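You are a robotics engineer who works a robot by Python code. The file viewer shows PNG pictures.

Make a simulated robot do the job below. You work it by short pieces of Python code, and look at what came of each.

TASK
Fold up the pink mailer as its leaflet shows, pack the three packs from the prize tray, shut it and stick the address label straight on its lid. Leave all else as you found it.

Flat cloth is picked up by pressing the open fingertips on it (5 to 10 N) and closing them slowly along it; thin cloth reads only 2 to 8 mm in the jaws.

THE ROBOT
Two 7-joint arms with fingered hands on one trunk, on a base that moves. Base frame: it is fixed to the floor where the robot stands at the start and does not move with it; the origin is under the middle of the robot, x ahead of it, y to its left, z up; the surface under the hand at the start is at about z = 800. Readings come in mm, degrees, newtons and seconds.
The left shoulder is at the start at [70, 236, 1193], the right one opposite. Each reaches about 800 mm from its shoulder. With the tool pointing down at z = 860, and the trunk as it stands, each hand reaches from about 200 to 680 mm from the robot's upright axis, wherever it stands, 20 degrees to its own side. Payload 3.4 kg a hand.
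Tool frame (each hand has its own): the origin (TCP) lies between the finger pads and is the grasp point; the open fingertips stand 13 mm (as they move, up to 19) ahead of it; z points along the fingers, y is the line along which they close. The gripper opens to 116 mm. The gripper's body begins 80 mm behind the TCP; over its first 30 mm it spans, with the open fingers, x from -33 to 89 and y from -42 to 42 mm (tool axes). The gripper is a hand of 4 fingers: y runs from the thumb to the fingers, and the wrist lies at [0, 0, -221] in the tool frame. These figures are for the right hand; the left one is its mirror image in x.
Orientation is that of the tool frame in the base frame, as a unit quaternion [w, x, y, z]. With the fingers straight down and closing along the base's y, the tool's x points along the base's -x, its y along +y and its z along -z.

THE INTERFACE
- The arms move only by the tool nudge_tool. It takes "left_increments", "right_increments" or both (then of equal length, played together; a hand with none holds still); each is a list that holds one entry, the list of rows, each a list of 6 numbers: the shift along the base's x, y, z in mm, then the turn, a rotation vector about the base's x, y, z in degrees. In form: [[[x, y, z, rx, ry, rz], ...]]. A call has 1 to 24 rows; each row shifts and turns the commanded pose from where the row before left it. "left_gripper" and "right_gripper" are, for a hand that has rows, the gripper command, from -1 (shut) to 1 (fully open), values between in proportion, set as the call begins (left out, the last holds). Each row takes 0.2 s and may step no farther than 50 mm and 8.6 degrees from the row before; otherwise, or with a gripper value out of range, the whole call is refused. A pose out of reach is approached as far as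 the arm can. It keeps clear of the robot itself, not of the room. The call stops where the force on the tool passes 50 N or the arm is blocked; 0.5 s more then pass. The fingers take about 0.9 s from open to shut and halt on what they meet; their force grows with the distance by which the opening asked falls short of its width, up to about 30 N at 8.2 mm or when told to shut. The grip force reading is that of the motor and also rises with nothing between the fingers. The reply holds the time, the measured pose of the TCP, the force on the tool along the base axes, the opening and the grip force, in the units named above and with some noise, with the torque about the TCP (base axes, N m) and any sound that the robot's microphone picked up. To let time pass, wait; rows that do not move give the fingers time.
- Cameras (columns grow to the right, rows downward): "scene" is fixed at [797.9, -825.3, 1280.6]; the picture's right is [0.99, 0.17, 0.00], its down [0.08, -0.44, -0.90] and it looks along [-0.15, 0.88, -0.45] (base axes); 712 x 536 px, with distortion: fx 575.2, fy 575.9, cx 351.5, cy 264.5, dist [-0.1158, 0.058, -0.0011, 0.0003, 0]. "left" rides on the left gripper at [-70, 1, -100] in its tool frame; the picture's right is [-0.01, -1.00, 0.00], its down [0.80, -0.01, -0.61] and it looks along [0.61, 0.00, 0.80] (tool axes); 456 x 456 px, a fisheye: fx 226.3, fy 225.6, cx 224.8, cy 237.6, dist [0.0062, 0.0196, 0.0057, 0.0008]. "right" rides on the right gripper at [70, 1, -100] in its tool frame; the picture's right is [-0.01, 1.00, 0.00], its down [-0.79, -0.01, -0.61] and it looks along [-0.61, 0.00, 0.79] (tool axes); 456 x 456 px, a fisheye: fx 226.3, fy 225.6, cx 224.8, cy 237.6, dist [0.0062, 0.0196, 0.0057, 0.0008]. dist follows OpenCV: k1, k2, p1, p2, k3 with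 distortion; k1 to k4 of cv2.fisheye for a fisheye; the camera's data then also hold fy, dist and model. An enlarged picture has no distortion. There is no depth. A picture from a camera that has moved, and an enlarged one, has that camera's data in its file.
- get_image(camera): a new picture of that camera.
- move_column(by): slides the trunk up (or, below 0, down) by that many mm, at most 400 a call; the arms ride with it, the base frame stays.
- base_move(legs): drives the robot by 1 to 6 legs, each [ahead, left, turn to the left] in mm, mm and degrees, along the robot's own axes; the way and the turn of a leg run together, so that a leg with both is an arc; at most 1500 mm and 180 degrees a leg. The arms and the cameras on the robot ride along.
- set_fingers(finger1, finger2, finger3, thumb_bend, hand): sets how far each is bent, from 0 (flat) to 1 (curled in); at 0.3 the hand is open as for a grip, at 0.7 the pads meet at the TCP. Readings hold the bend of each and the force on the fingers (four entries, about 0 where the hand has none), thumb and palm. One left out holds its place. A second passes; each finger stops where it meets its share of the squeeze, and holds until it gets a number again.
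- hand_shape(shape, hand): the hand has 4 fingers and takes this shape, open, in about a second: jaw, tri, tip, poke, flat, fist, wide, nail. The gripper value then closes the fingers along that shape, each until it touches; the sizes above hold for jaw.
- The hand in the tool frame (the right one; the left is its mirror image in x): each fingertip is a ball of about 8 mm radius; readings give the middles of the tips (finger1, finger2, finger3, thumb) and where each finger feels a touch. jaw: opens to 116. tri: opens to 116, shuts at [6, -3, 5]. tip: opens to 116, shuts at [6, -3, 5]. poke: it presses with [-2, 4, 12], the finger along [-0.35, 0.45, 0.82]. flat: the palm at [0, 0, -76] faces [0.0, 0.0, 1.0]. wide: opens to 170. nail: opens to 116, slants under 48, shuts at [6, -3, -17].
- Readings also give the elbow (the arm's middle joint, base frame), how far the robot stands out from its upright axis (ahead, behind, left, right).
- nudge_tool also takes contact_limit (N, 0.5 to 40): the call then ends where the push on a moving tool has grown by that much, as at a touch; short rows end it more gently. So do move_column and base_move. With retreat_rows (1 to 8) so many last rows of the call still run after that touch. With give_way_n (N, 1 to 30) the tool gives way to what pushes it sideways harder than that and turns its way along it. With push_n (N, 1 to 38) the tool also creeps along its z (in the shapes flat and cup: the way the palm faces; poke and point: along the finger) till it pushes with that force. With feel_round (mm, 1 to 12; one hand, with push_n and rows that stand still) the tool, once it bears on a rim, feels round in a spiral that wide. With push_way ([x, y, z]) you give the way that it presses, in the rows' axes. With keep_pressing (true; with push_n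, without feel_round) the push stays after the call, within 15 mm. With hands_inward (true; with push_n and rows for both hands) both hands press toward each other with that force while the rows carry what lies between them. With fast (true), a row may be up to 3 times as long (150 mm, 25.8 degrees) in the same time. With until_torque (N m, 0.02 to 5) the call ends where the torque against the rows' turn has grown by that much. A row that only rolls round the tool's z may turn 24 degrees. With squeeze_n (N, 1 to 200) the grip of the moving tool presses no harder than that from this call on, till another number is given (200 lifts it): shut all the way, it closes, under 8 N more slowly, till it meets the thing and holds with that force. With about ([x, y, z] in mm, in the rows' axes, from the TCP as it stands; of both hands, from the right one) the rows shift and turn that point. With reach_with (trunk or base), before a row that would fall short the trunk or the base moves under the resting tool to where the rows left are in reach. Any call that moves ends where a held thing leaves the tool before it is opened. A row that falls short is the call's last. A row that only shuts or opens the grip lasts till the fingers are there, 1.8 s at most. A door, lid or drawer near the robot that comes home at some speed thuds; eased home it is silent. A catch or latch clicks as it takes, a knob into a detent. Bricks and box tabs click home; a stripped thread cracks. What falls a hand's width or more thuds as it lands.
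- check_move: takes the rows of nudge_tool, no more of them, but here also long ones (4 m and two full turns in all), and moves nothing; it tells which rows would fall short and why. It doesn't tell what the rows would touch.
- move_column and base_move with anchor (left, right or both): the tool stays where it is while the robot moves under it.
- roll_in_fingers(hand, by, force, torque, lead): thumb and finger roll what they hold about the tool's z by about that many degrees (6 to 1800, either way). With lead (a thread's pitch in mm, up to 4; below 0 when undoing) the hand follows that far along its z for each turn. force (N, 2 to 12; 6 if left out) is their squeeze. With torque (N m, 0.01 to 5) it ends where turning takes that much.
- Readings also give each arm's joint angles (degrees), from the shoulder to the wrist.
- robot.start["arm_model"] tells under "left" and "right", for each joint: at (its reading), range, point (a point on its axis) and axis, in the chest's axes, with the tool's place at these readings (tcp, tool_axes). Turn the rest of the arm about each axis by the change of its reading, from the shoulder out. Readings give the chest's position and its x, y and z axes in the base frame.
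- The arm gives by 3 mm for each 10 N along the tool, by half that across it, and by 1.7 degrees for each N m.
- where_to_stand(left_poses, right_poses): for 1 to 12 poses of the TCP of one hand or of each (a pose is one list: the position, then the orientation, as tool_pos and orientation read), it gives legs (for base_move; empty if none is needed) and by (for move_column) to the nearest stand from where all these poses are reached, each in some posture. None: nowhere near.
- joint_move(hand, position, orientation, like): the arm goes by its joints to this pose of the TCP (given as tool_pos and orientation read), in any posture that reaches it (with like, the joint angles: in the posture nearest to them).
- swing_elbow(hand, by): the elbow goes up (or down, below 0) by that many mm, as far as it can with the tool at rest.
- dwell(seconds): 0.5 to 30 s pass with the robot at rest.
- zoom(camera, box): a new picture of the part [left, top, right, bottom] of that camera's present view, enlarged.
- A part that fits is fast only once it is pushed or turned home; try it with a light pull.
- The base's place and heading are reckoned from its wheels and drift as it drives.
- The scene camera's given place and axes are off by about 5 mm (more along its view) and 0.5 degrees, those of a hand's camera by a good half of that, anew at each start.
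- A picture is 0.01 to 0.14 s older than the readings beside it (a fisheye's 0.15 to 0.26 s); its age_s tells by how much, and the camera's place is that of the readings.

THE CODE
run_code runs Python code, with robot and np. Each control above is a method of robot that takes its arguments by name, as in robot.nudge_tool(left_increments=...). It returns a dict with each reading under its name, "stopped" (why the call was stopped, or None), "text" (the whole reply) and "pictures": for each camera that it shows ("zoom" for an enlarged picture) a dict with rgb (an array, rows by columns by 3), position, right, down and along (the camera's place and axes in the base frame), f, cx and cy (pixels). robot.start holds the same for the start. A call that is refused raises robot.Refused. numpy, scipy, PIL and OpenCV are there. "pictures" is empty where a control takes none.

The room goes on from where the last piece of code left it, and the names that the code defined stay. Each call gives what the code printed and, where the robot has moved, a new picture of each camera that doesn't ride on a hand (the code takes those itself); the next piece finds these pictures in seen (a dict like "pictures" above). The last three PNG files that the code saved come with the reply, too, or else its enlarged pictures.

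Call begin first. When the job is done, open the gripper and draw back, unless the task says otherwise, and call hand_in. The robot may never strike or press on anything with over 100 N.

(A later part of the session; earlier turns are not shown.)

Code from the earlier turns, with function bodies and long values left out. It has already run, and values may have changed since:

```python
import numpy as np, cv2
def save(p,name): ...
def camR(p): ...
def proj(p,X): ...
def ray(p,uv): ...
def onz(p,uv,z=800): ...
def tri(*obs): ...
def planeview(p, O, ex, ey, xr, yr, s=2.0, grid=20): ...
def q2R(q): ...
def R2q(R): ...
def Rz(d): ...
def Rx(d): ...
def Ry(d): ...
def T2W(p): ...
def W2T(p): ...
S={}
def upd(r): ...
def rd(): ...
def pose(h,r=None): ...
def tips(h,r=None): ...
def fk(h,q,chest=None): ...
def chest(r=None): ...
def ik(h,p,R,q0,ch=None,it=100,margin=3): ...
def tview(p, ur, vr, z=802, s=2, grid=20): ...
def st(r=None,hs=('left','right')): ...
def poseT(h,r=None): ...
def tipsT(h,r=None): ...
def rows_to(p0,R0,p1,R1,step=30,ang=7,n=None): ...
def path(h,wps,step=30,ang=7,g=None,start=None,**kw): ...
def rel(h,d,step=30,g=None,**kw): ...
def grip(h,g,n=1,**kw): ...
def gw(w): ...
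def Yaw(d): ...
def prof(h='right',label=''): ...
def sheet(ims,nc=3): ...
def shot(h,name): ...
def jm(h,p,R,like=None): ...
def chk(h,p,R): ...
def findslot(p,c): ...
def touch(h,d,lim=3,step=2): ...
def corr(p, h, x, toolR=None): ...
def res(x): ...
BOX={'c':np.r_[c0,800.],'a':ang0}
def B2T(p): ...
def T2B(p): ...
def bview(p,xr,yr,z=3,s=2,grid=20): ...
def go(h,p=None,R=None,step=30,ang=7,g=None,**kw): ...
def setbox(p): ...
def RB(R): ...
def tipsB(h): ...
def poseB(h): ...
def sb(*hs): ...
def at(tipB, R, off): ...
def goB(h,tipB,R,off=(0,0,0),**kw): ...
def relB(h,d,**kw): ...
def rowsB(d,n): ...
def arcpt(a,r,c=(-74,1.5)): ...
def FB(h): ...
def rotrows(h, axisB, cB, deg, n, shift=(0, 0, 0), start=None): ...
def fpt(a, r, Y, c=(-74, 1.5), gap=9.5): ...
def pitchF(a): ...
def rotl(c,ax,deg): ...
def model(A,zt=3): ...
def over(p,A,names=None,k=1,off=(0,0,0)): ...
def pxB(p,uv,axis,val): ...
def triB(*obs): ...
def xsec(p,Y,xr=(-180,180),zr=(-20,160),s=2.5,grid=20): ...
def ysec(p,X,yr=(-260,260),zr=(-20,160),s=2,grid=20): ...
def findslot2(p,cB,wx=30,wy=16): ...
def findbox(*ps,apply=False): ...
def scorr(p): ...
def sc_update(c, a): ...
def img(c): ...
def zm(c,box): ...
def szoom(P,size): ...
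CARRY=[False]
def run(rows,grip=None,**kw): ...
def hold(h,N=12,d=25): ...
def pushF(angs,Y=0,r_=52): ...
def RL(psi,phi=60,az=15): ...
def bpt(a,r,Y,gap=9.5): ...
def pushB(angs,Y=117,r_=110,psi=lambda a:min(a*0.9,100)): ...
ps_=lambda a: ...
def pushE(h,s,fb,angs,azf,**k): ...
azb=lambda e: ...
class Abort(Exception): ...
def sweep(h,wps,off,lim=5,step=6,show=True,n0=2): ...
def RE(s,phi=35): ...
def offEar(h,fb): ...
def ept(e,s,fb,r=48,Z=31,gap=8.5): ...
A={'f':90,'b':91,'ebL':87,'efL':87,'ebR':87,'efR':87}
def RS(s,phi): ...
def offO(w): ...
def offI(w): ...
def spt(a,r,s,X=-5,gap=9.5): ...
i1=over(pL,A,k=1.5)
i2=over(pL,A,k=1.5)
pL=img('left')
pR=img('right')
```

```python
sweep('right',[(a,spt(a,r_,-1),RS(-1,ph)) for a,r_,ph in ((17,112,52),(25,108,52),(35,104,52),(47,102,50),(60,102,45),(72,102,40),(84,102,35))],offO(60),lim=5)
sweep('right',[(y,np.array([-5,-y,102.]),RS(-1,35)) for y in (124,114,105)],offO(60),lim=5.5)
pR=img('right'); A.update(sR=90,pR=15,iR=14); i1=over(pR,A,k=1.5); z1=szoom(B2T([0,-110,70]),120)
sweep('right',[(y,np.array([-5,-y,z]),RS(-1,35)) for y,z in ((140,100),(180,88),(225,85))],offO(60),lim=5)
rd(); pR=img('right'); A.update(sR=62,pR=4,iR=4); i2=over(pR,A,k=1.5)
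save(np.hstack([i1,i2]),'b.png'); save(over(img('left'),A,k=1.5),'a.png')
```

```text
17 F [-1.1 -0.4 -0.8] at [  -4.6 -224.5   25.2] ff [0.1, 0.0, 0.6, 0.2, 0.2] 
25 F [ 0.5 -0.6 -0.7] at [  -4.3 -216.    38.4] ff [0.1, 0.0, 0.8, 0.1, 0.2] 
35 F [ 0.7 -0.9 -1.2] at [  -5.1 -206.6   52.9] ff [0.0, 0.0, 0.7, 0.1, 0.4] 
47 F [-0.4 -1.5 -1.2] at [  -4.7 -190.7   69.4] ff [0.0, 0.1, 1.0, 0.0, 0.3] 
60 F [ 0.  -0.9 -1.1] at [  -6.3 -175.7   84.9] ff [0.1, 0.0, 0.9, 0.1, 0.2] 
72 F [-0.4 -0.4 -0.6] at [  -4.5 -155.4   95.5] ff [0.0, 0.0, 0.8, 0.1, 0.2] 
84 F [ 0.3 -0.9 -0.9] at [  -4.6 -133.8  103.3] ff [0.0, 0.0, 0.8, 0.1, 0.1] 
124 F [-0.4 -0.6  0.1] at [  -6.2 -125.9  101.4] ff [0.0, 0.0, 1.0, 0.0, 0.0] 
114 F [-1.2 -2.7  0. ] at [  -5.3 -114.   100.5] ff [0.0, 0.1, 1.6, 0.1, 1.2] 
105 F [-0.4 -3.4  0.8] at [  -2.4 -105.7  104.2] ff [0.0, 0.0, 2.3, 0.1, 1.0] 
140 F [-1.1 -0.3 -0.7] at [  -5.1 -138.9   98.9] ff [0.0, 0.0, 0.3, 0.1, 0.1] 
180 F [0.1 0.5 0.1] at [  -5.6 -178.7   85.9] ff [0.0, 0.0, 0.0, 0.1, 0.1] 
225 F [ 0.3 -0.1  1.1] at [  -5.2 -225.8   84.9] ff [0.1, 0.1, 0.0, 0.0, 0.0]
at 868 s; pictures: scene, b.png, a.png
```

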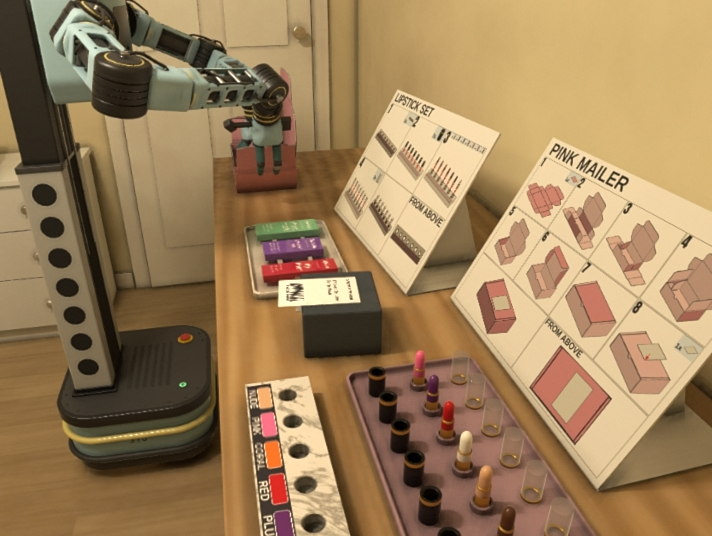

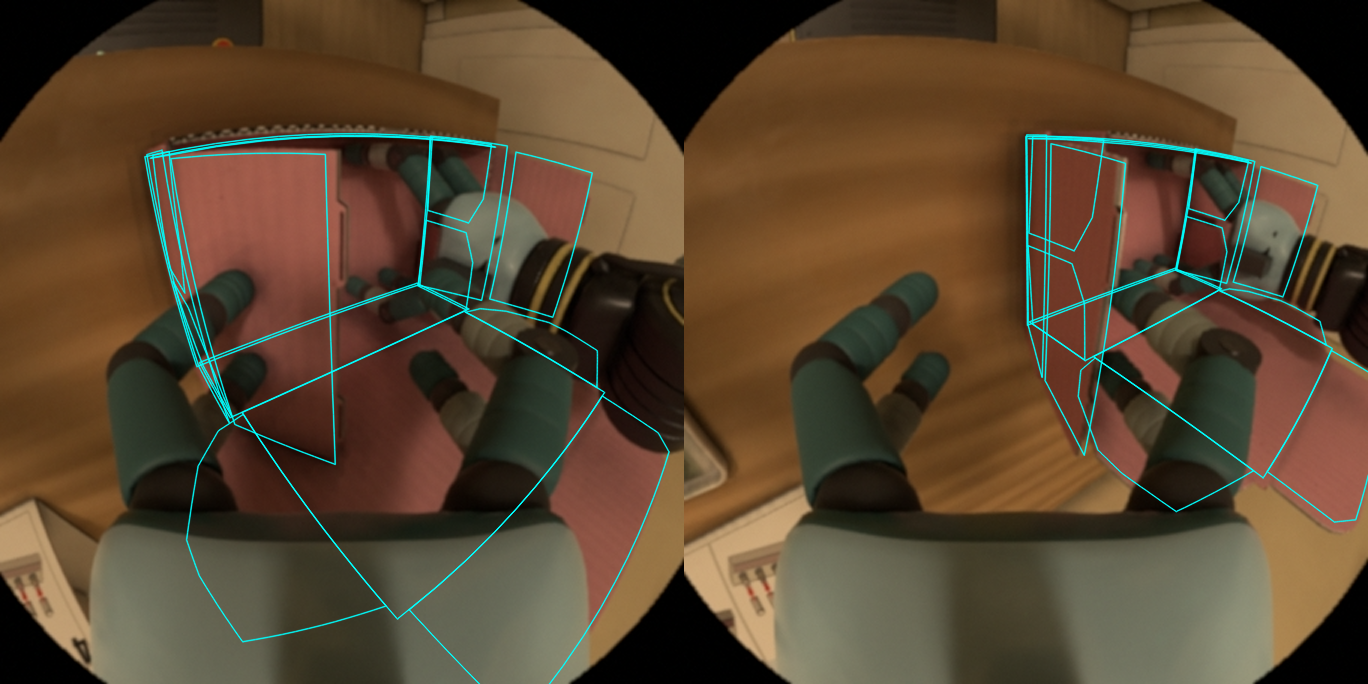

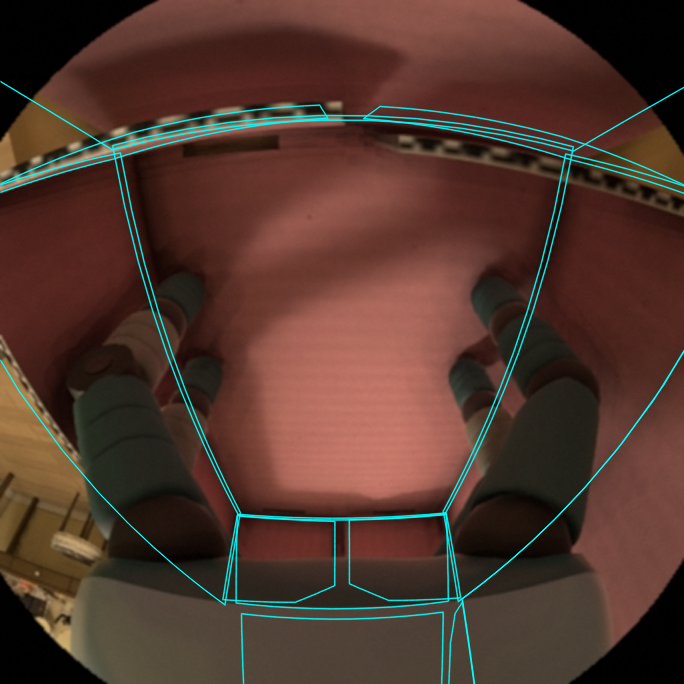

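```python
def rollpose(g,s,r=45,Zo=None,Yo=124.5,X=-4):
    Zo=np.interp(g,[-55,30,90],[40,36,30]) if Zo is None else Zo
    p=np.radians((90+g)/2); H2=np.array([115-7*np.sin(p),68.5+7*np.cos(p)]); c,sn=np.cos(np.radians(g)),np.sin(np.radians(g))
    I=H2+r*np.array([-c,-sn])+9*np.array([-sn,c]); O=np.array([Yo,Zo])
    phi=np.degrees(np.arctan2(I[1]-O[1],O[0]-I[0])); w=np.linalg.norm(I-O)-16
    return np.array([X,s*O[0],O[1]]),phi,w,I
for g in (-55,-40,-20,0,20,40,60,75,90): print(g,rollpose(g,-1))
def rollstep(h,s,g,**k):
    O,phi,w,I=rollpose(g,s,**k)
    goB(h,O,RS(s,phi),offO(w),step=6,ang=4); r=run({h:[[0.]*6]*3},grip={h:gw(w)})
    t=tipsB(h); snd=[l for l in r['text'].split('\n') if any(k in l.lower() for k in ('sound','click','thud','heard'))]
    print(g,'phi %.0f w %.0f/%.0f'%(phi,w,r[h+'_gripper_width']),'F',FB(h),'I',t[:2].mean(0)[1:],I,'O',t[2:].mean(0)[1:],'ff',r[h+'_finger forces'][:5],snd or '')
    if np.linalg.norm(FB(h))>9 or max(r[h+'_finger forces'])>9: raise Abort('force')
O,phi,w,I=rollpose(-55,-1)
goB('right',[-4,-235,60],RS(-1,50),offO(w),g=gw(w)); goB('right',[-4,-205,42],RS(-1,phi),offO(w)); st(hs=['right'])
sweep('right',[(y,np.array([-4,-y,40.]),RS(-1,phi)) for y in (175,155,140,131,125)],offO(w),lim=8)
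pR=img('right'); A.update(sR=90,pR=18,iR=17); save(over(pR,A,k=2),'a.png')
```

```text
-55 (array([  -4. , -124.5,   40. ]), np.float64(68.73578305430415), np.float64(66.83996682367523), array([ 94.5, 117.2]))
-40 (array([  -4. , -124.5,   39.3]), np.float64(60.03624747237624), np.float64(66.38076465517291), array([ 83.4, 110.7]))
-20 (array([  -4. , -124.5,   38.4]), np.float64(48.56515522711665), np.float64(63.66995604386854), array([71.8, 98.1]))
0 (array([  -4. , -124.5,   37.4]), np.float64(37.146867512056645), np.float64(58.58345905999326), array([65.1, 82.4]))
20 (array([  -4. , -124.5,   36.5]), np.float64(25.659088884497375), np.float64(51.22800668879606), array([63.9, 65.6]))
40 (array([  -4. , -124.5,   35. ]), np.float64(14.421971982995032), np.float64(41.926643460625904), array([68.4, 49.4]))
60 (array([  -4. , -124.5,   33. ]), np.float64(3.491565508452843), np.float64(30.64228802058564), array([77.9, 35.8]))
75 (array([  -4. , -124.5,   31.5]), np.float64(-5.00888575108811), np.float64(20.921299680783207), array([87.7, 28.3]))
90 (array([  -4. , -124.5,   30. ]), np.float64(-14.300277449185588), np.float64(10.315394733881533), array([99. , 23.5]))
R T [499.7 243.9 883.2] z [ -1  93 -37] y [ 0 37 93] F [0.6 0.4 1.1] w 66.8 ff [0.3, 0.2, 0.0, 0.1, 0.1, 0.0] q [  31   64  -57   88  143  -63 -105]
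  >> None ['left_touch: [[-18.6, 60.3, 11.6], [19.4, 60.1, 11.9], [19.2, -58.9, 11.8], [-17.8, -59.4, 12.3]]']
175 F [-0.4  0.4  0.7] at [  -2.9 -173.8   39.5] ff [0.0, 0.0, 0.1, 0.1, 0.1] 
155 F [-0.9  0.1  1. ] at [  -3.1 -155.3   39.1] ff [0.0, 0.0, 0.0, 0.0, 0.1] 
140 F [ 0.6 -0.9  2.3] at [  -4.4 -139.    40.6] ff [1.8, 1.8, 0.4, 0.0, 0.4] 
131 F [ 1.6 -3.6  6.7] at [  -4.1 -134.2   40.9] ff [3.5, 3.4, 1.9, 0.0, 0.0] 
125 F [ 3.1 -3.6  6.1] at [  -4.5 -124.6   39.3] ff [3.1, 2.6, 2.9, 0.0, 0.6]
at 880 s; pictures: scene, a.png
```

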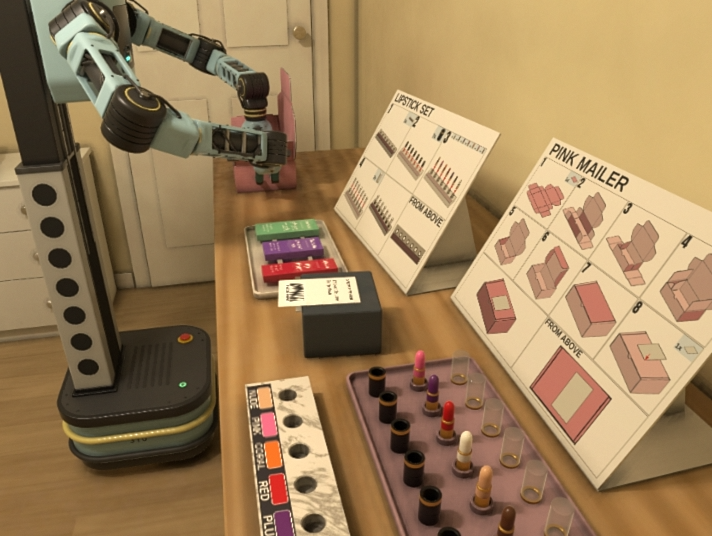

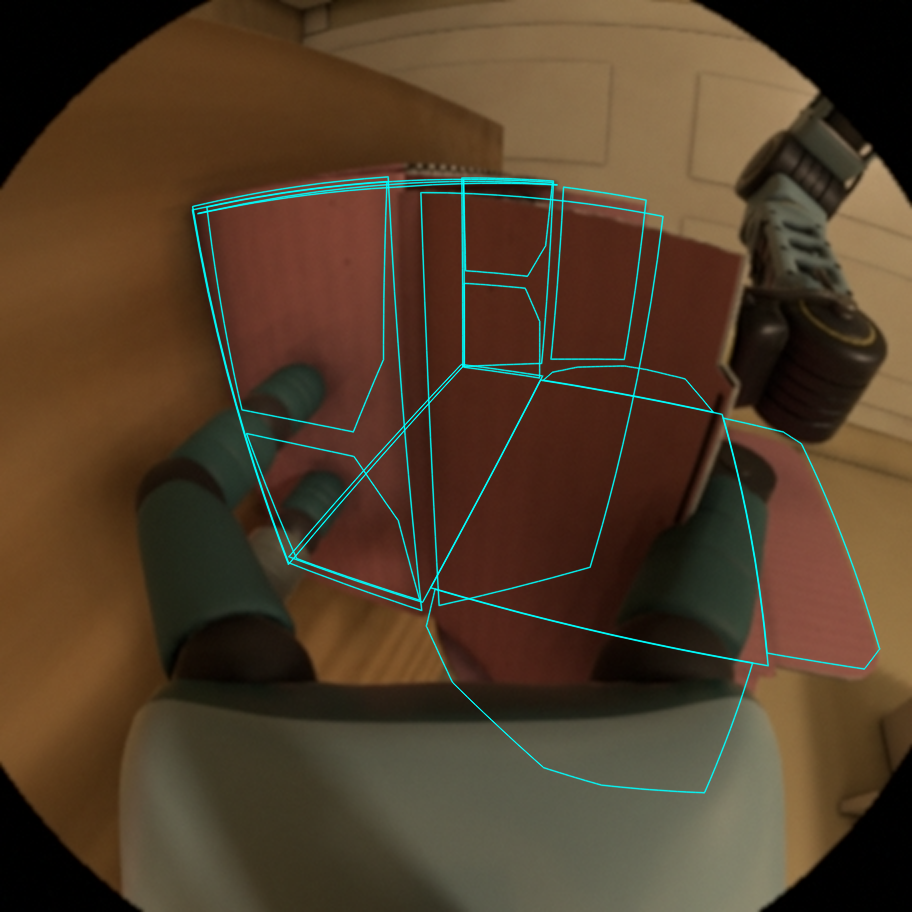

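```python
sweep('right',[(y,np.array([-4,-y,z]),RS(-1,phi)) for y,z in ((140,44),(165,52),(200,60),(250,65),(285,65))],offO(w),lim=9)
rd(); pR=img('right'); A.update(sR=62,pR=0,iR=0); save(over(pR,A,k=2),'a.png')
```

```text
140 F [-1.7 -1.  -0.8] at [  -4.3 -137.2   42.3] ff [0.2, 0.0, 0.7, 0.0, 0.2] 
165 F [-0.2  0.4 -0.2] at [  -1.8 -165.1   52. ] ff [0.0, 0.0, 0.0, 0.0, 0.0] 
200 F [ 0.2  0.4 -0.2] at [  -7.  -200.1   60.4] ff [0.0, 0.0, 0.1, 0.0, 0.1] 
250 F [0.3 0.6 0. ] at [  -3.  -250.2   64.9] ff [0.0, 0.1, 0.0, 0.0, 0.0] 
285 F [-0.7  0.1 -0.5] at [  -3.9 -284.1   66.1] ff [0.1, 0.1, 0.1, 0.0, 0.0]
at 891 s; pictures: scene, a.png
```

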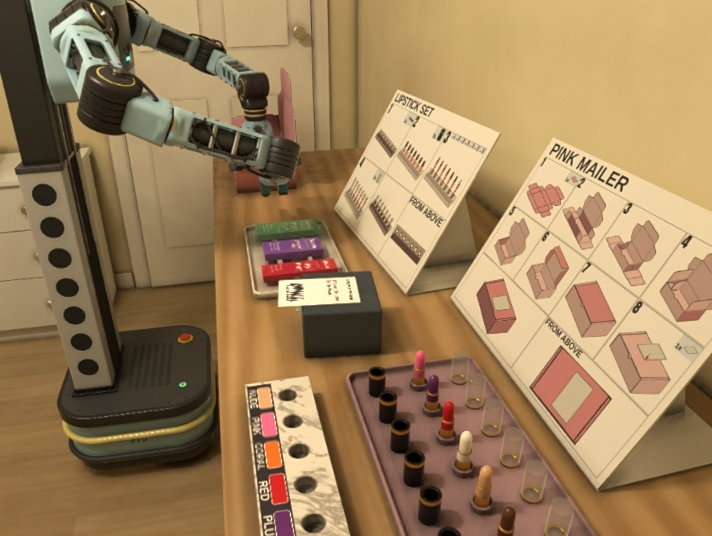

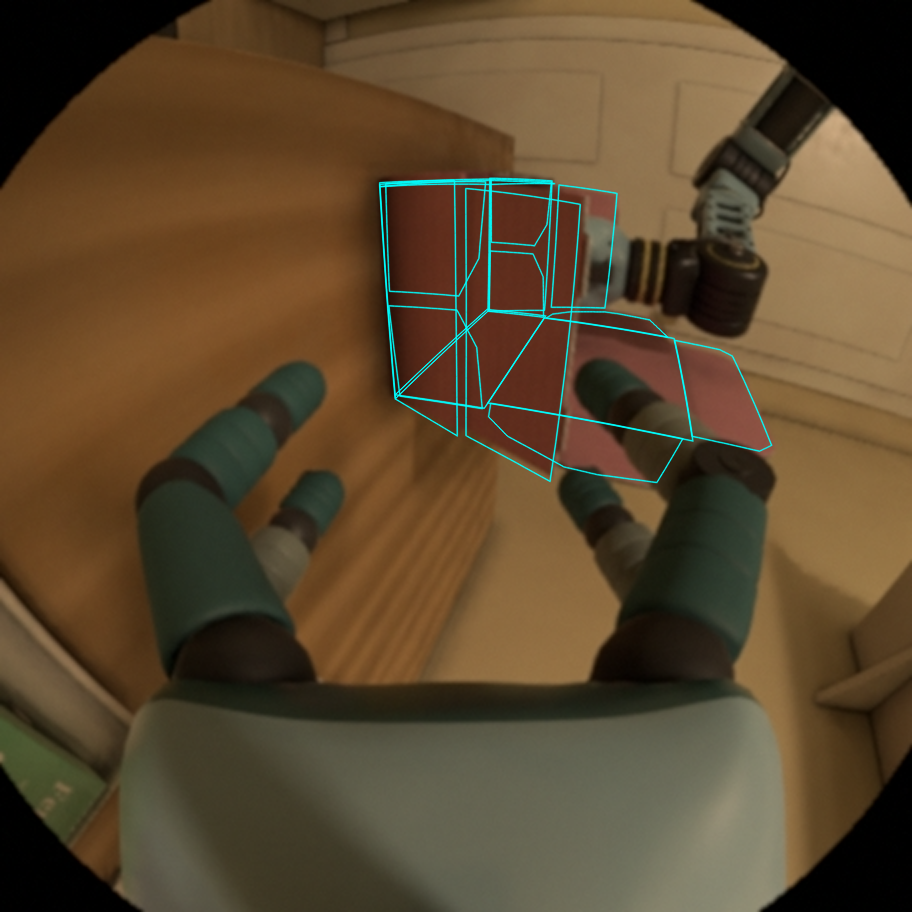

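```python
w=60; phi=64
goB('right',[-4,-250,31],RS(-1,phi),offO(w),g=gw(w))
sweep('right',[(y,np.array([-4,-y,z]),RS(-1,phi)) for y,z in ((220,30),(200,30),(185,31))],offO(w),lim=6); sb('right')
i1=over(img('right'),{**A,'sR':72,'pR':3,'iR':3},k=1.5)
assert max(S['r']['right_finger forces'][:2])>0.12
sweep('right',[(y,np.array([-4,-y,z]),RS(-1,phi)) for y,z in ((170,34),(155,38),(143,41),(133,43),(126,43))],offO(w),lim=7); sb('right')
pR=img('right'); A.update(sR=90,pR=20,iR=19); save(np.hstack([i1,over(pR,A,k=1.5)]),'a.png')
```

```text
220 F [0.6 0.6 0.9] at [  -2.2 -222.6   27.3] ff [0.0, 0.0, 0.0, 0.0, 0.0] 
200 F [-0.2  0.1 -0.4] at [  -3.6 -200.    29.7] ff [0.0, 0.2, 0.0, 0.0, 0.1] 
185 F [ 0.2 -0.6 -0.4] at [  -5.3 -185.7   31.3] ff [0.1, 0.3, 0.0, 0.1, 0.0] 
R B [  -5.3 -173.4   67.6] z [  0  90 -44] F [ 0.2 -0.6 -0.4] w 59.5 ff [0.1, 0.3, 0.0, 0.1, 0.0] tips [[-24, -153, 99], [13, -153, 100], [14, -185, 32], [-24, -187, 31]]
170 F [-0.4 -0.6 -0.9] at [  -3.1 -168.3   32.2] ff [0.0, 0.6, 0.0, 0.1, 0.1] 
155 F [ 0.8 -1.6 -0.3] at [  -4.2 -157.1   38. ] ff [0.0, 1.1, 0.1, 0.1, 0.1] 
143 F [ 0.6 -0.9  0.7] at [  -2.2 -141.8   41.4] ff [0.6, 1.1, 0.1, 0.0, 0.0] 
133 F [-0.1 -2.8  1. ] at [  -5.6 -132.3   43.2] ff [0.0, 2.4, 0.0, 0.1, 0.0] 
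126 F [-0.  -2.1  0.3] at [  -4.5 -125.8   41.8] ff [1.6, 0.2, 0.1, 0.1, 0.1] 
R B [  -4.4 -113.5   78.1] z [ -1  90 -44] F [-0.  -2.1  0.3] w 59.8 ff [1.6, 0.2, 0.1, 0.1, 0.1] tips [[-23, -92, 110], [14, -92, 111], [14, -125, 42], [-23, -127, 42]]
at 906 s; pictures: scene, a.png
```

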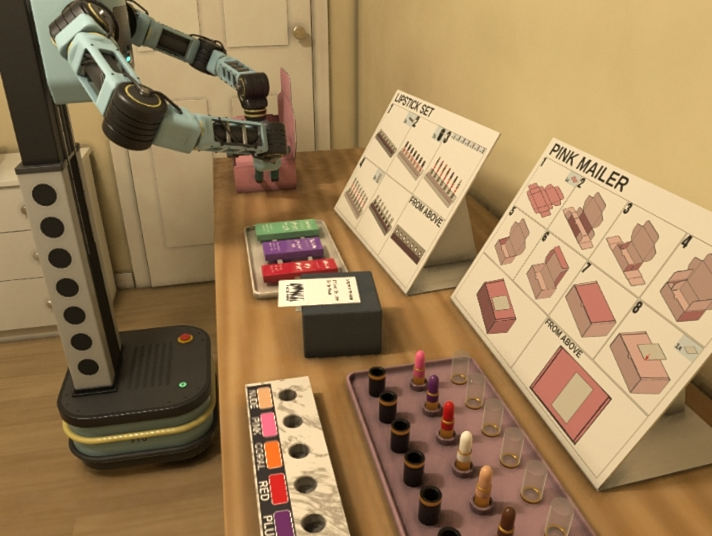

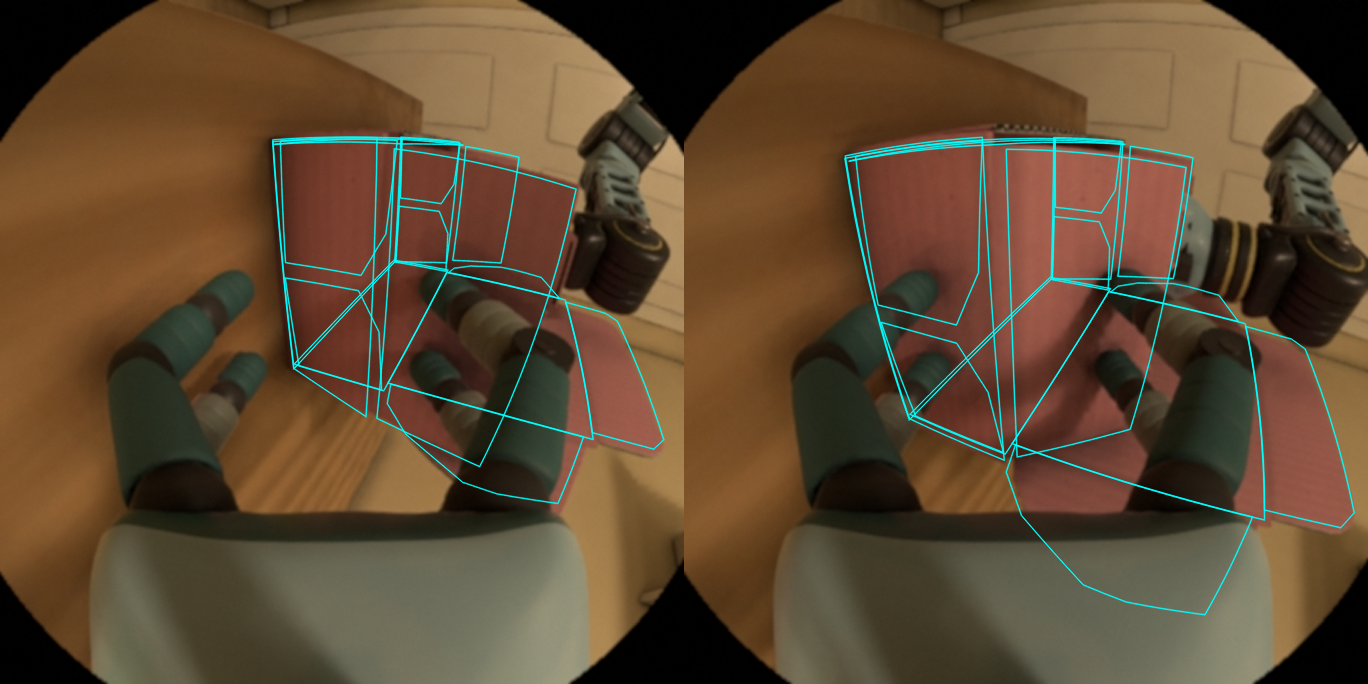

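```python
for g in (-40,-30,-20,-10,0,10): rollstep('right',-1,g,r=43)
pR=img('right'); A.update(sR=90,pR=55,iR=45); save(over(pR,A,names=['f','b','sR','iR','base'],k=2),'a.png'); save(szoom(B2T([0,-90,50]),100),'b.png')
```

```text
-40 phi 61 w 65/64 F [ 0.1 -1.6  0.6] I [-86.7 112.7] [ 84.9 109.4] O [-126.1   42.5] ff [0.5, 1.1, 0.0, 0.0, 0.0] 
-30 phi 55 w 64/55 F [-0.1 -5.4  0.9] I [-83.4  98.3] [ 78.8 103.9] O [-125.    40.8] ff [1.1, 1.0, 2.3, 0.0, 1.6] 
-20 phi 49 w 62/62 F [ 1.3 -4.4  2.7] I [-76.   99.1] [73.7 97.4] O [-125.    40.1] ff [0.6, 0.9, 1.3, 0.0, 1.7] 
-10 phi 44 w 60/58 F [-0.8 -5.2  0.1] I [-71.5  86.1] [69.7 90.2] O [-124.9   35.9] ff [0.4, 1.2, 1.4, 0.0, 3.0] 
0 phi 38 w 57/55 F [-0.6 -4.   0.3] I [-71.4  79.2] [67.1 82.4] O [-125.    36.1] ff [0.8, 0.8, 1.0, 0.0, 1.7] 
10 phi 33 w 54/52 F [ 0.5 -3.5  1.2] I [-68.2  74.1] [65.7 74.4] O [-124.    37.7] ff [0.6, 0.8, 0.8, 0.0, 2.0]
at 919 s; pictures: scene, a.png, b.png
```

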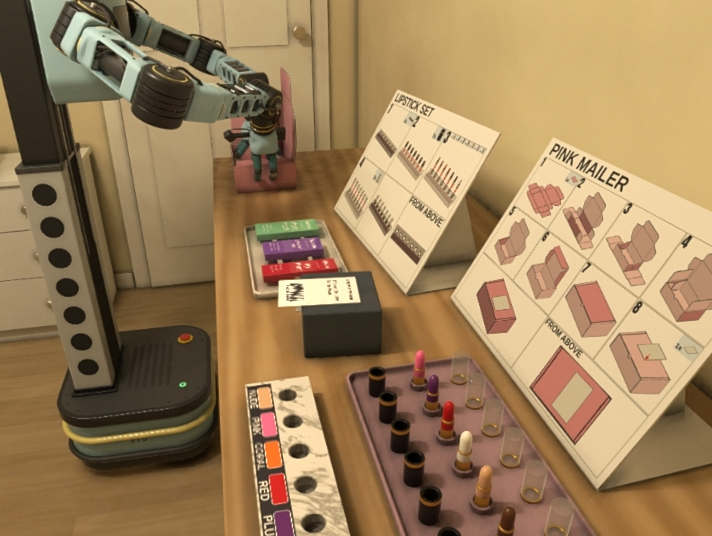

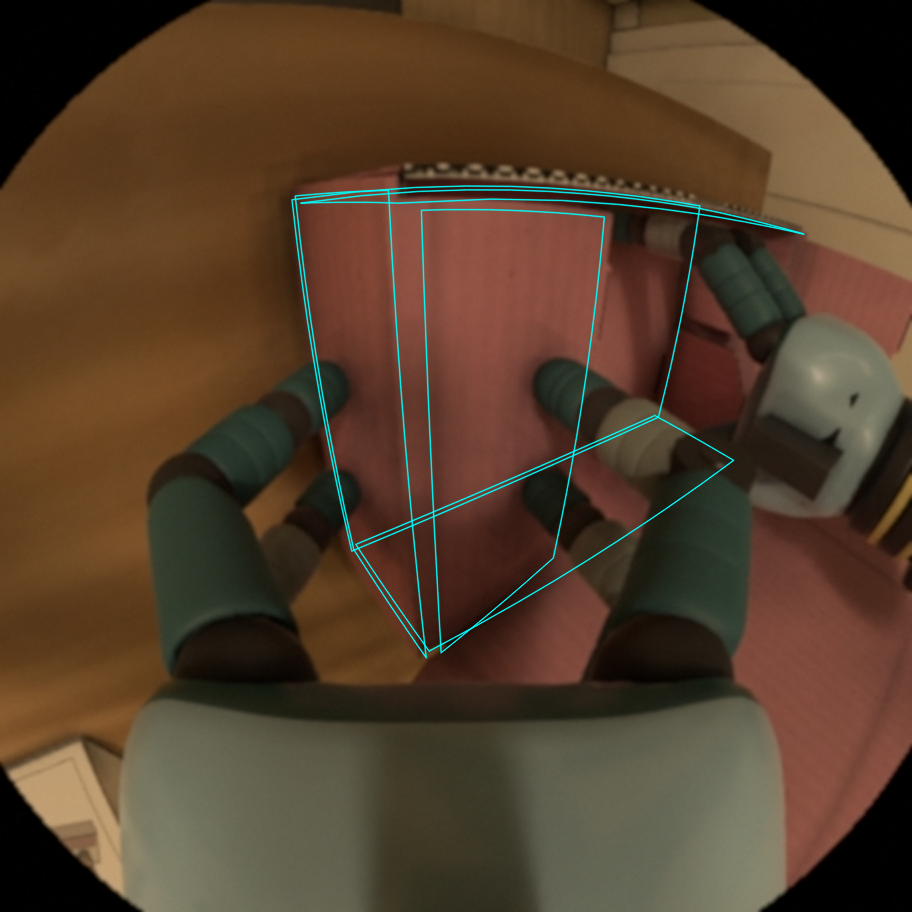

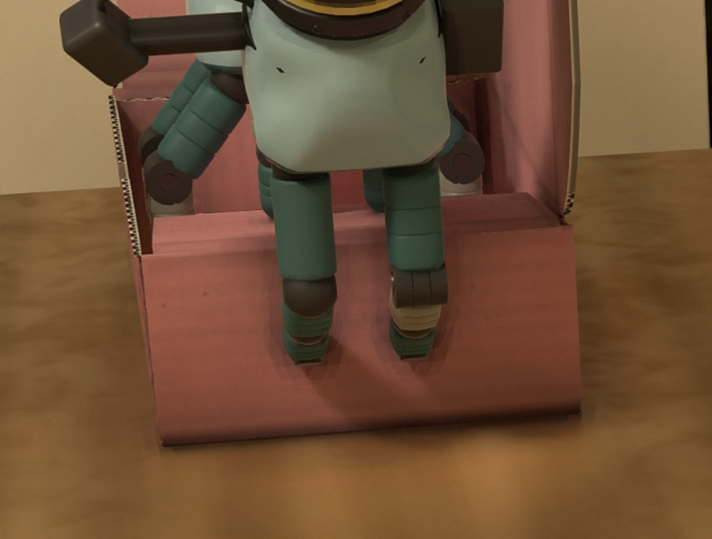

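```python
for g in (20,30,40,50,60,68,75): rollstep('right',-1,g,r=43)
pR=img('right'); A.update(sR=90,pR=85,iR=80); save(over(pR,A,names=['f','b','sR','iR','base'],k=2),'a.png'); save(szoom(B2T([0,-90,50]),100),'b.png'); save(zm('left',[140,220,320,350]),'c.png')
```

```text
20 phi 27 w 50/47 F [-0.4 -3.3  1.6] I [-69.9  66.1] [65.8 66.3] O [-125.1   38.1] ff [0.6, 0.7, 0.2, 0.1, 2.0] 
30 phi 21 w 45/43 F [-1.6 -3.6  1. ] I [-71.8  56.8] [67.2 58.3] O [-124.3   35.4] ff [0.9, 0.5, 0.4, 0.0, 2.6] 
40 phi 16 w 41/40 F [ 0.9 -3.1  1.7] I [-73.3  52.1] [69.9 50.7] O [-125.2   35.5] ff [1.0, 1.0, 0.5, 0.0, 2.6] 
50 phi 11 w 36/35 F [-0.5 -3.3  1.5] I [-77.9  45.2] [73.9 43.7] O [-124.6   35.9] ff [1.1, 1.2, 1.3, 0.0, 2.2] 
60 phi 6 w 30/27 F [-0.  -3.3  1. ] I [-87.7  36.5] [78.9 37.6] O [-124.5   31.7] ff [1.0, 1.0, 1.7, 0.0, 3.0] 
68 phi 2 w 25/27 F [ 0.6 -4.1  0.5] I [-89.2  34.1] [83.7 33.3] O [-125.7   33.8] ff [1.1, 1.1, 2.1, 0.0, 3.3] 
75 phi -2 w 20/24 F [ 0.8 -3.5  0.1] I [-91.2  33.2] [88.2 30.2] O [-123.7   33.9] ff [7.2, 6.9, 8.5, 0.1, 10.0] 
Traceback (most recent call last):
  File "code74", line 2, in <module>
    for g in (20,30,40,50,60,68,75): rollstep('right',-1,g,r=43)
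                                     ~~~~~~~~^^^^^^^^^^^^^^^^^^^
  File "code70", line 14, in rollstep
    if np.linalg.norm(FB(h))>9 or max(r[h+'_finger forces'])>9: raise Abort('force')
                                                                ^^^^^^^^^^^^^^^^^^^^
Abort: force
at 936 s; pictures: scene
```

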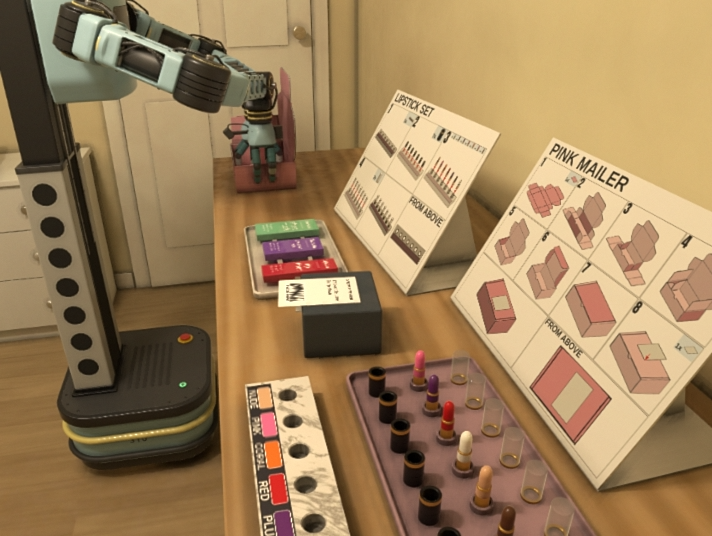

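```python
print(S['r']['text'])
pR=img('right'); A.update(sR=90,pR=85,iR=78); save(over(pR,A,names=['f','b','sR','iR','base'],k=2),'a.png'); save(zm('right',[160,60,320,260]),'b.png'); save(zm('left',[150,230,310,340]),'c.png')
```

```text
t: 935.6
left_tool_pos: [275.6, 635.5, 815.3]
left_orientation: [0.0, 0.835, -0.55, -0.001]
left_ft_force: [-0.2, 1.9, 19.5]
left_mean force: [-0.5, 1.5, 19.5]
left_still pressing with: 20
left_torque: [0.0, 0.06, -0.03]
left_gripper_width: 94.3
left_grasp_force: 0.4
left_shape: jaw
left_bend: [0.38, 0.38, 0.38, 0.37]
left_finger forces: [4.9, 5.6, 4.2, 0.1, 4.8, 0.0]
left_fingertips: [[-19.3, 54.3, 4.1], [18.4, 54.9, 4.4], [19.7, -53.7, 4.6], [-18.3, -54.7, 5.0]]
left_touch: [[-18.4, 59.9, 11.8], [18.7, 59.5, 12.3], [19.0, -60.0, 12.0], [-18.0, -60.5, 11.8]]
left_joint angles: [62.2, 25.7, -88.0, 97.1, -116.2, 83.3, 73.4]
left_elbow: [60.0, 849.1, 1084.6]
right_tool_pos: [332.8, 500.0, 836.9]
right_orientation: [0.002, -0.204, 0.979, -0.016]
right_ft_force: [2.1, -2.9, 0.1]
right_mean force: [2.88, -2.56, 0.05]
right_torque: [0.05, 0.0, 0.01]
right_gripper_width: 23.7
right_grasp_force: 12.8
right_shape: jaw
right_bend: [0.66, 0.66, 0.63, 0.62]
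right_finger forces: [7.2, 6.9, 8.5, 0.1, 10.0, 0.0]
right_fingertips: [[18.8, 14.8, 3.2], [-19.1, 13.6, 3.3], [-18.2, -18.6, 3.3], [18.1, -18.0, 3.9]]
right_touch: [[18.7, 9.1, 4.0], [-18.3, 9.3, 4.7], [-19.1, -13.6, 2.4], [17.9, -13.0, 3.2]]
right_joint angles: [67.4, 33.7, -90.3, 103.4, 68.0, -83.9, -19.9]
right_elbow: [321.4, 207.6, 1110.2]
right joints allow a turn about the tool's z of: [220.0, -150.0]
trunk travel left (down, up): [-711.0, 229.0]
robot x, y, heading: [-91.8, 434.3, 22.3]
stands out: [485.0, 263.0, 388.0, 424.0]
chest position: [-87.3, 431.0, 1205.7]
chest axes: [[0.9251, 0.3797, -0.0011], [-0.3797, 0.9251, 0.0009], [0.0014, -0.0004, 1.0]]
at 936 s; pictures: a.png, b.png, c.png
```

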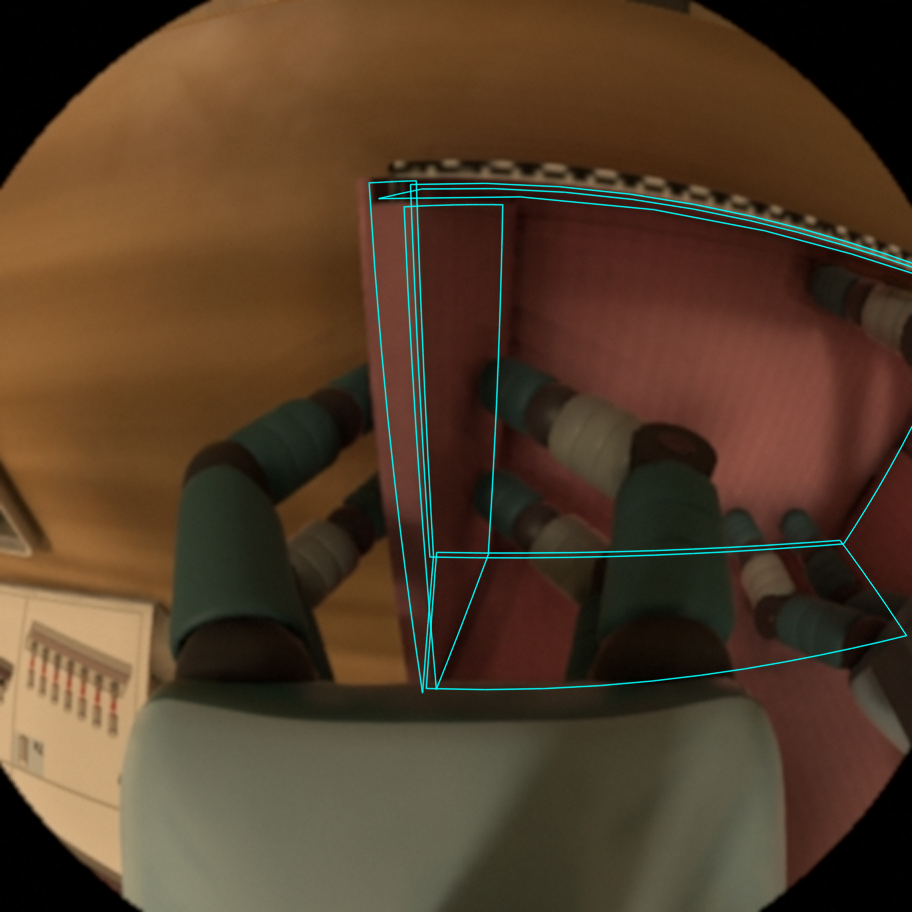

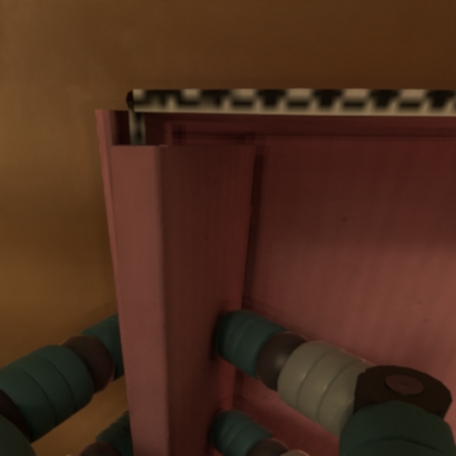

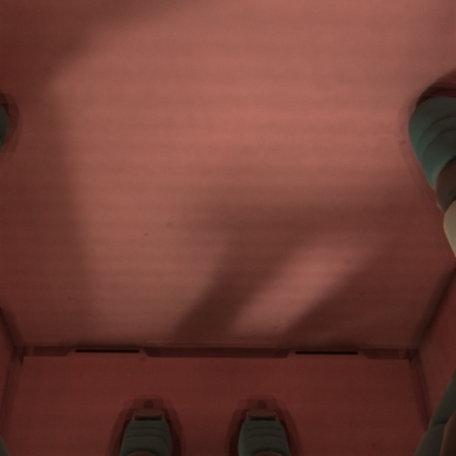

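```python
def snd(r): return [l for l in r['text'].split('\n') if any(k in l.lower() for k in ('sound','click','thud','heard','micro'))]
grip('right',gw(29),n=3); sb('right')
goB('right',[-4,-124.5,20],RS(-1,0),offO(28),step=4); sb('right')
for w in (22,16,10):
    goB('right',[-4,-124,20],RS(-1,0),offO(max(w+2,12)),step=4)
    r=grip('right',gw(w),n=4); print(w,r['right_gripper_width'],r['right_grasp_force'],snd(r)); sb('right')
    if snd(r): break
save(zm('right',[160,60,320,260]),'b.png'); save(zm('left',[150,230,310,340]),'c.png')
```

```text
R B [  -5.4 -105.4   36.7] z [   0   -3 -100] F [-0.   0.9  1.8] w 28.3 ff [0.8, 1.0, 0.3, 0.0, 0.0] tips [[-24, -88, 34], [13, -89, 32], [14, -126, 34], [-24, -127, 33]]
R B [  -3.8 -103.5   26.3] z [   0    0 -100] F [-1.6 -3.7  6.8] w 27.5 ff [1.6, 1.9, 3.9, 0.1, 2.3] tips [[-23, -86, 23], [15, -87, 22], [15, -125, 22], [-22, -125, 22]]
22 23.3 6.8 ['heard: click, click']
R B [  -2.8 -105.6   23.9] z [   0   -1 -100] F [ 0.3 -8.   0.6] w 23.3 ff [0.1, 0.2, 5.1, 0.0, 3.6] tips [[-22, -98, 24], [16, -99, 24], [16, -123, 21], [-20, -123, 21]]
  >> ['heard: click, click']
at 942 s; pictures: scene, b.png, c.png
```

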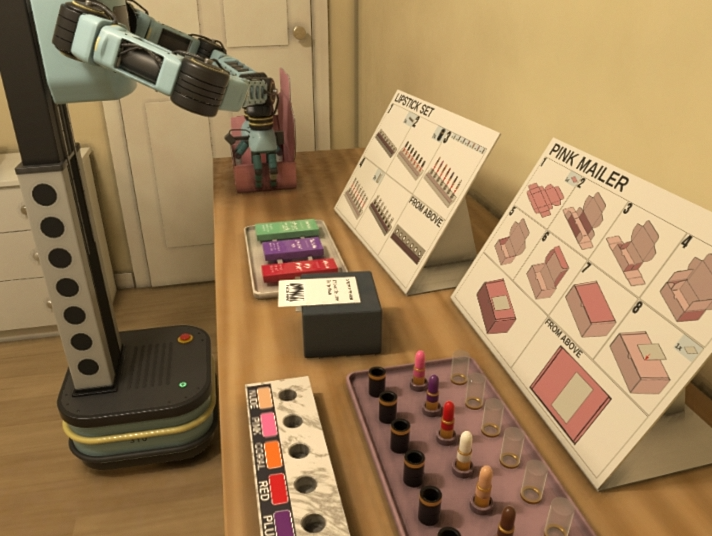

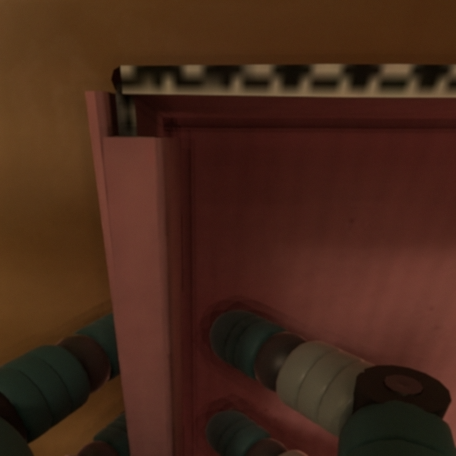

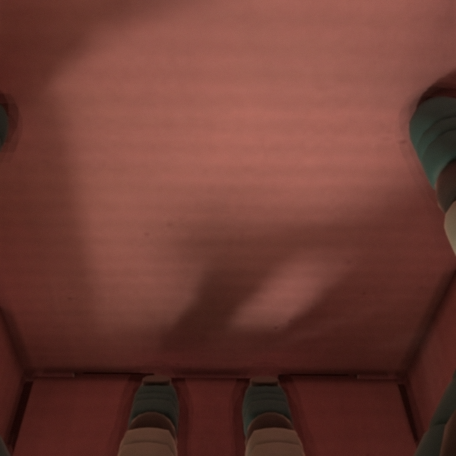

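```python
r=grip('right',gw(44),n=3); print(snd(r)); goB('right',[-4,-112,115],RS(-1,0)); 
relB('left',[0,0,110]); goB('left',[-20,130,190],Yaw(135)); goB('left',[-15,270,150],RS(1,25),g=gw(60)); st(hs=['left'])
goB('right',[-15,-10,125],Yaw(0),g=1); rd(); pR=img('right'); findbox(pR)
A.update(sR=90,pR=90,iR=90,f=88)
save(over(pR,A,k=2),'a.png'); save(over(szoom(B2T([0,0,70]),150),A),'b.png'); save(bview(pR,(-100,100),(-160,160),z=69,s=3),'c.png')
```

```text
[]
!! off target right 6.0 0.5 [499.2 333.7 914.5]
(let go in row 3, going on)
L T [481.7 710.  952.3] z [  1 -42 -91] y [  2 -91  42] F [-0.   1.2 -1.1] w 59.4 ff [0.0, 0.0, 0.0, 0.1, 0.0, 0.0] q [ 52  84 -59 116 -75  72 119]
slots [(38.4, 109)] [array([ 45.6, 107.1])]
at 956 s; pictures: scene, a.png, b.png, c.png
```

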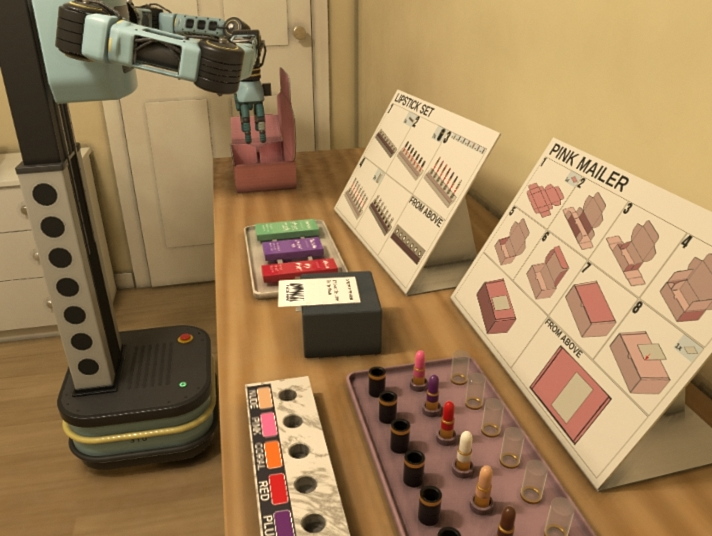

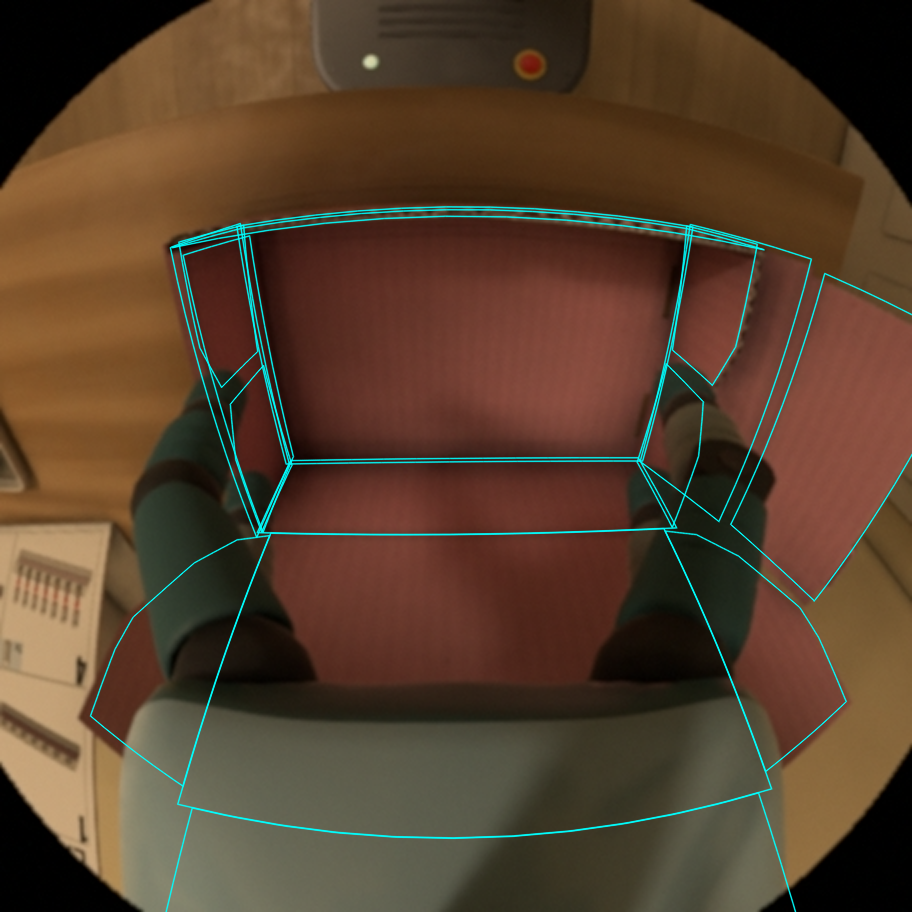

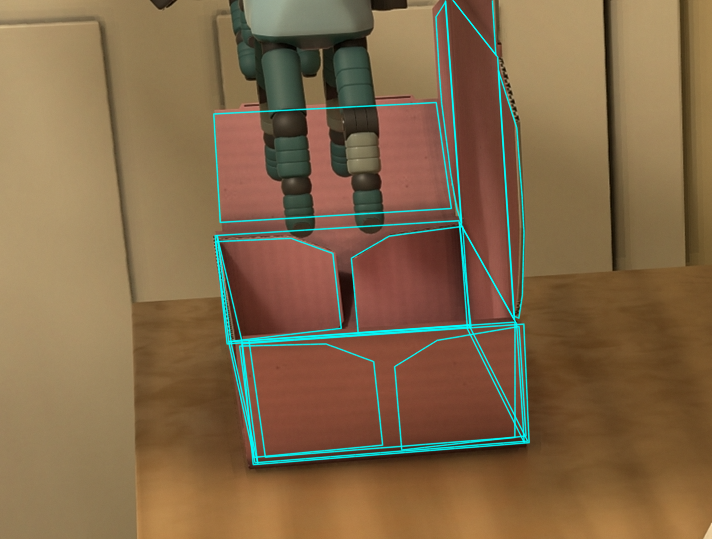

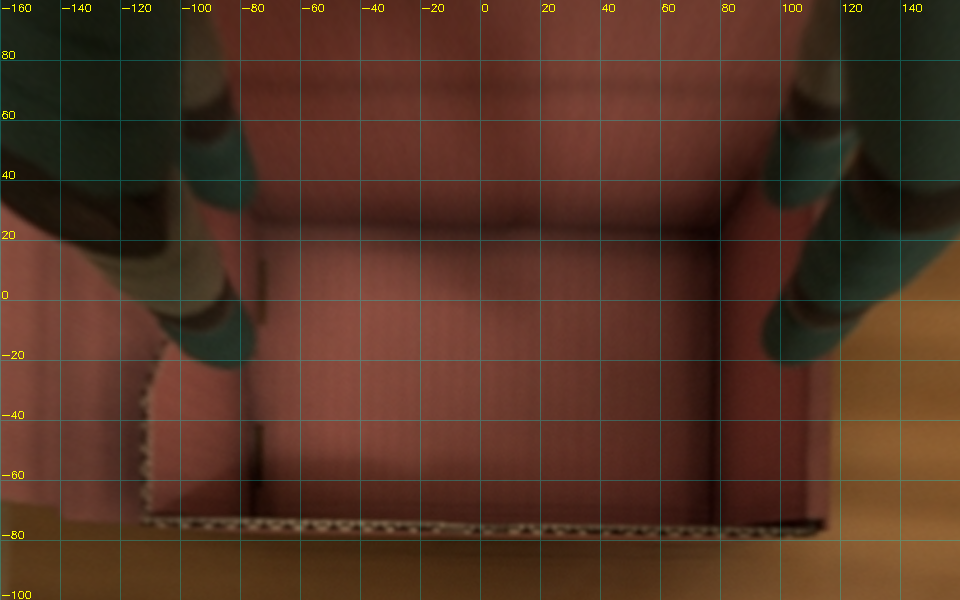

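```python
BOX['a']-=1.1
goB('right',[-5,-45,115],Yaw(90),g=gw(96)); goB('right',[-3,-45,27],Yaw(90)); hold('right',20); sb('right')
w=60; phi=64
goB('left',[-4,265,60],RS(1,50),offO(w),g=gw(w)); goB('left',[-4,250,31],RS(1,phi),offO(w)); st(hs=['left'])
sweep('left',[(y,np.array([-4,y,z]),RS(1,phi)) for y,z in ((220,30),(200,30),(185,31),(170,34))],offO(w),lim=6); sb('left')
i1=over(img('left'),{**A,'sL':78,'pL':4,'iL':4},k=1.5)
assert max(S['r']['left_finger forces'][:2])>0.12
sweep('left',[(y,np.array([-4,y,z]),RS(1,phi)) for y,z in ((155,38),(143,41),(133,43),(126,43))],offO(w),lim=7); sb('left')
pL=img('left'); A.update(sL=90,pL=20,iL=19); save(np.hstack([i1,over(pL,A,k=1.5)]),'a.png')
```

```text
STOP: stopped in row 8 (right hand): the force on the tool changed by as muc
R B [ -2.4 -42.2  14.7] z [   0    0 -100] F [ 0.  -0.7 20. ] w 97.1 ff [3.8, 6.9, 2.1, 0.1, 7.6] tips [[-59, -61, 10], [-58, -23, 10], [53, -23, 10], [52, -61, 10]]
L T [501.2 679.3 868. ] z [  0 -90 -44] y [ -1 -44  90] F [ 0.9 -0.3 -0.5] w 59.6 ff [0.0, 0.0, 0.0, 0.0, 0.1, 0.0] q [ 33  69 -61  84 -36  67  71]
  >> None ['right_touch: [[17.3, 60.3, 12.2], [-19.5, 59.0, 11.5], [-18.7, -60.8, 11.6], [16.7, -62.2, 12.8]]']
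220 F [ 0.9 -0.2 -0.7] at [ -6.8 220.1  30.5] ff [0.0, 0.0, 0.0, 0.0, 0.0] 
200 F [-1.4  0.7  0.2] at [ -2.2 200.3  28.6] ff [0.0, 0.0, 0.0, 0.0, 0.0] 
185 F [-0.7  8.5 -4.1] at [ -4.5 187.   30.1] ff [4.2, 4.7, 0.0, 0.0, 0.0] 
Traceback (most recent call last):
  File "code78", line 6, in <module>
    sweep('left',[(y,np.array([-4,y,z]),RS(1,phi)) for y,z in ((220,30),(200,30),(185,31),(170,34))],offO(w),lim=6); sb('left')
    ~~~~~^^^^^^^^^^^^^^^^^^^^^^^^^^^^^^^^^^^^^^^^^^^^^^^^^^^^^^^^^^^^^^^^^^^^^^^^^^^^^^^^^^^^^^^^^^^^^^^^^^^^^^^^^^
  File "code55", line 8, in sweep
    if np.linalg.norm(F)>lim: raise Abort('force %s at %s'%(F,lab))
                              ^^^^^^^^^^^^^^^^^^^^^^^^^^^^^^^^^^^^^
Abort: force [-0.7  8.5 -4.1] at 185
at 974 s; pictures: scene
```

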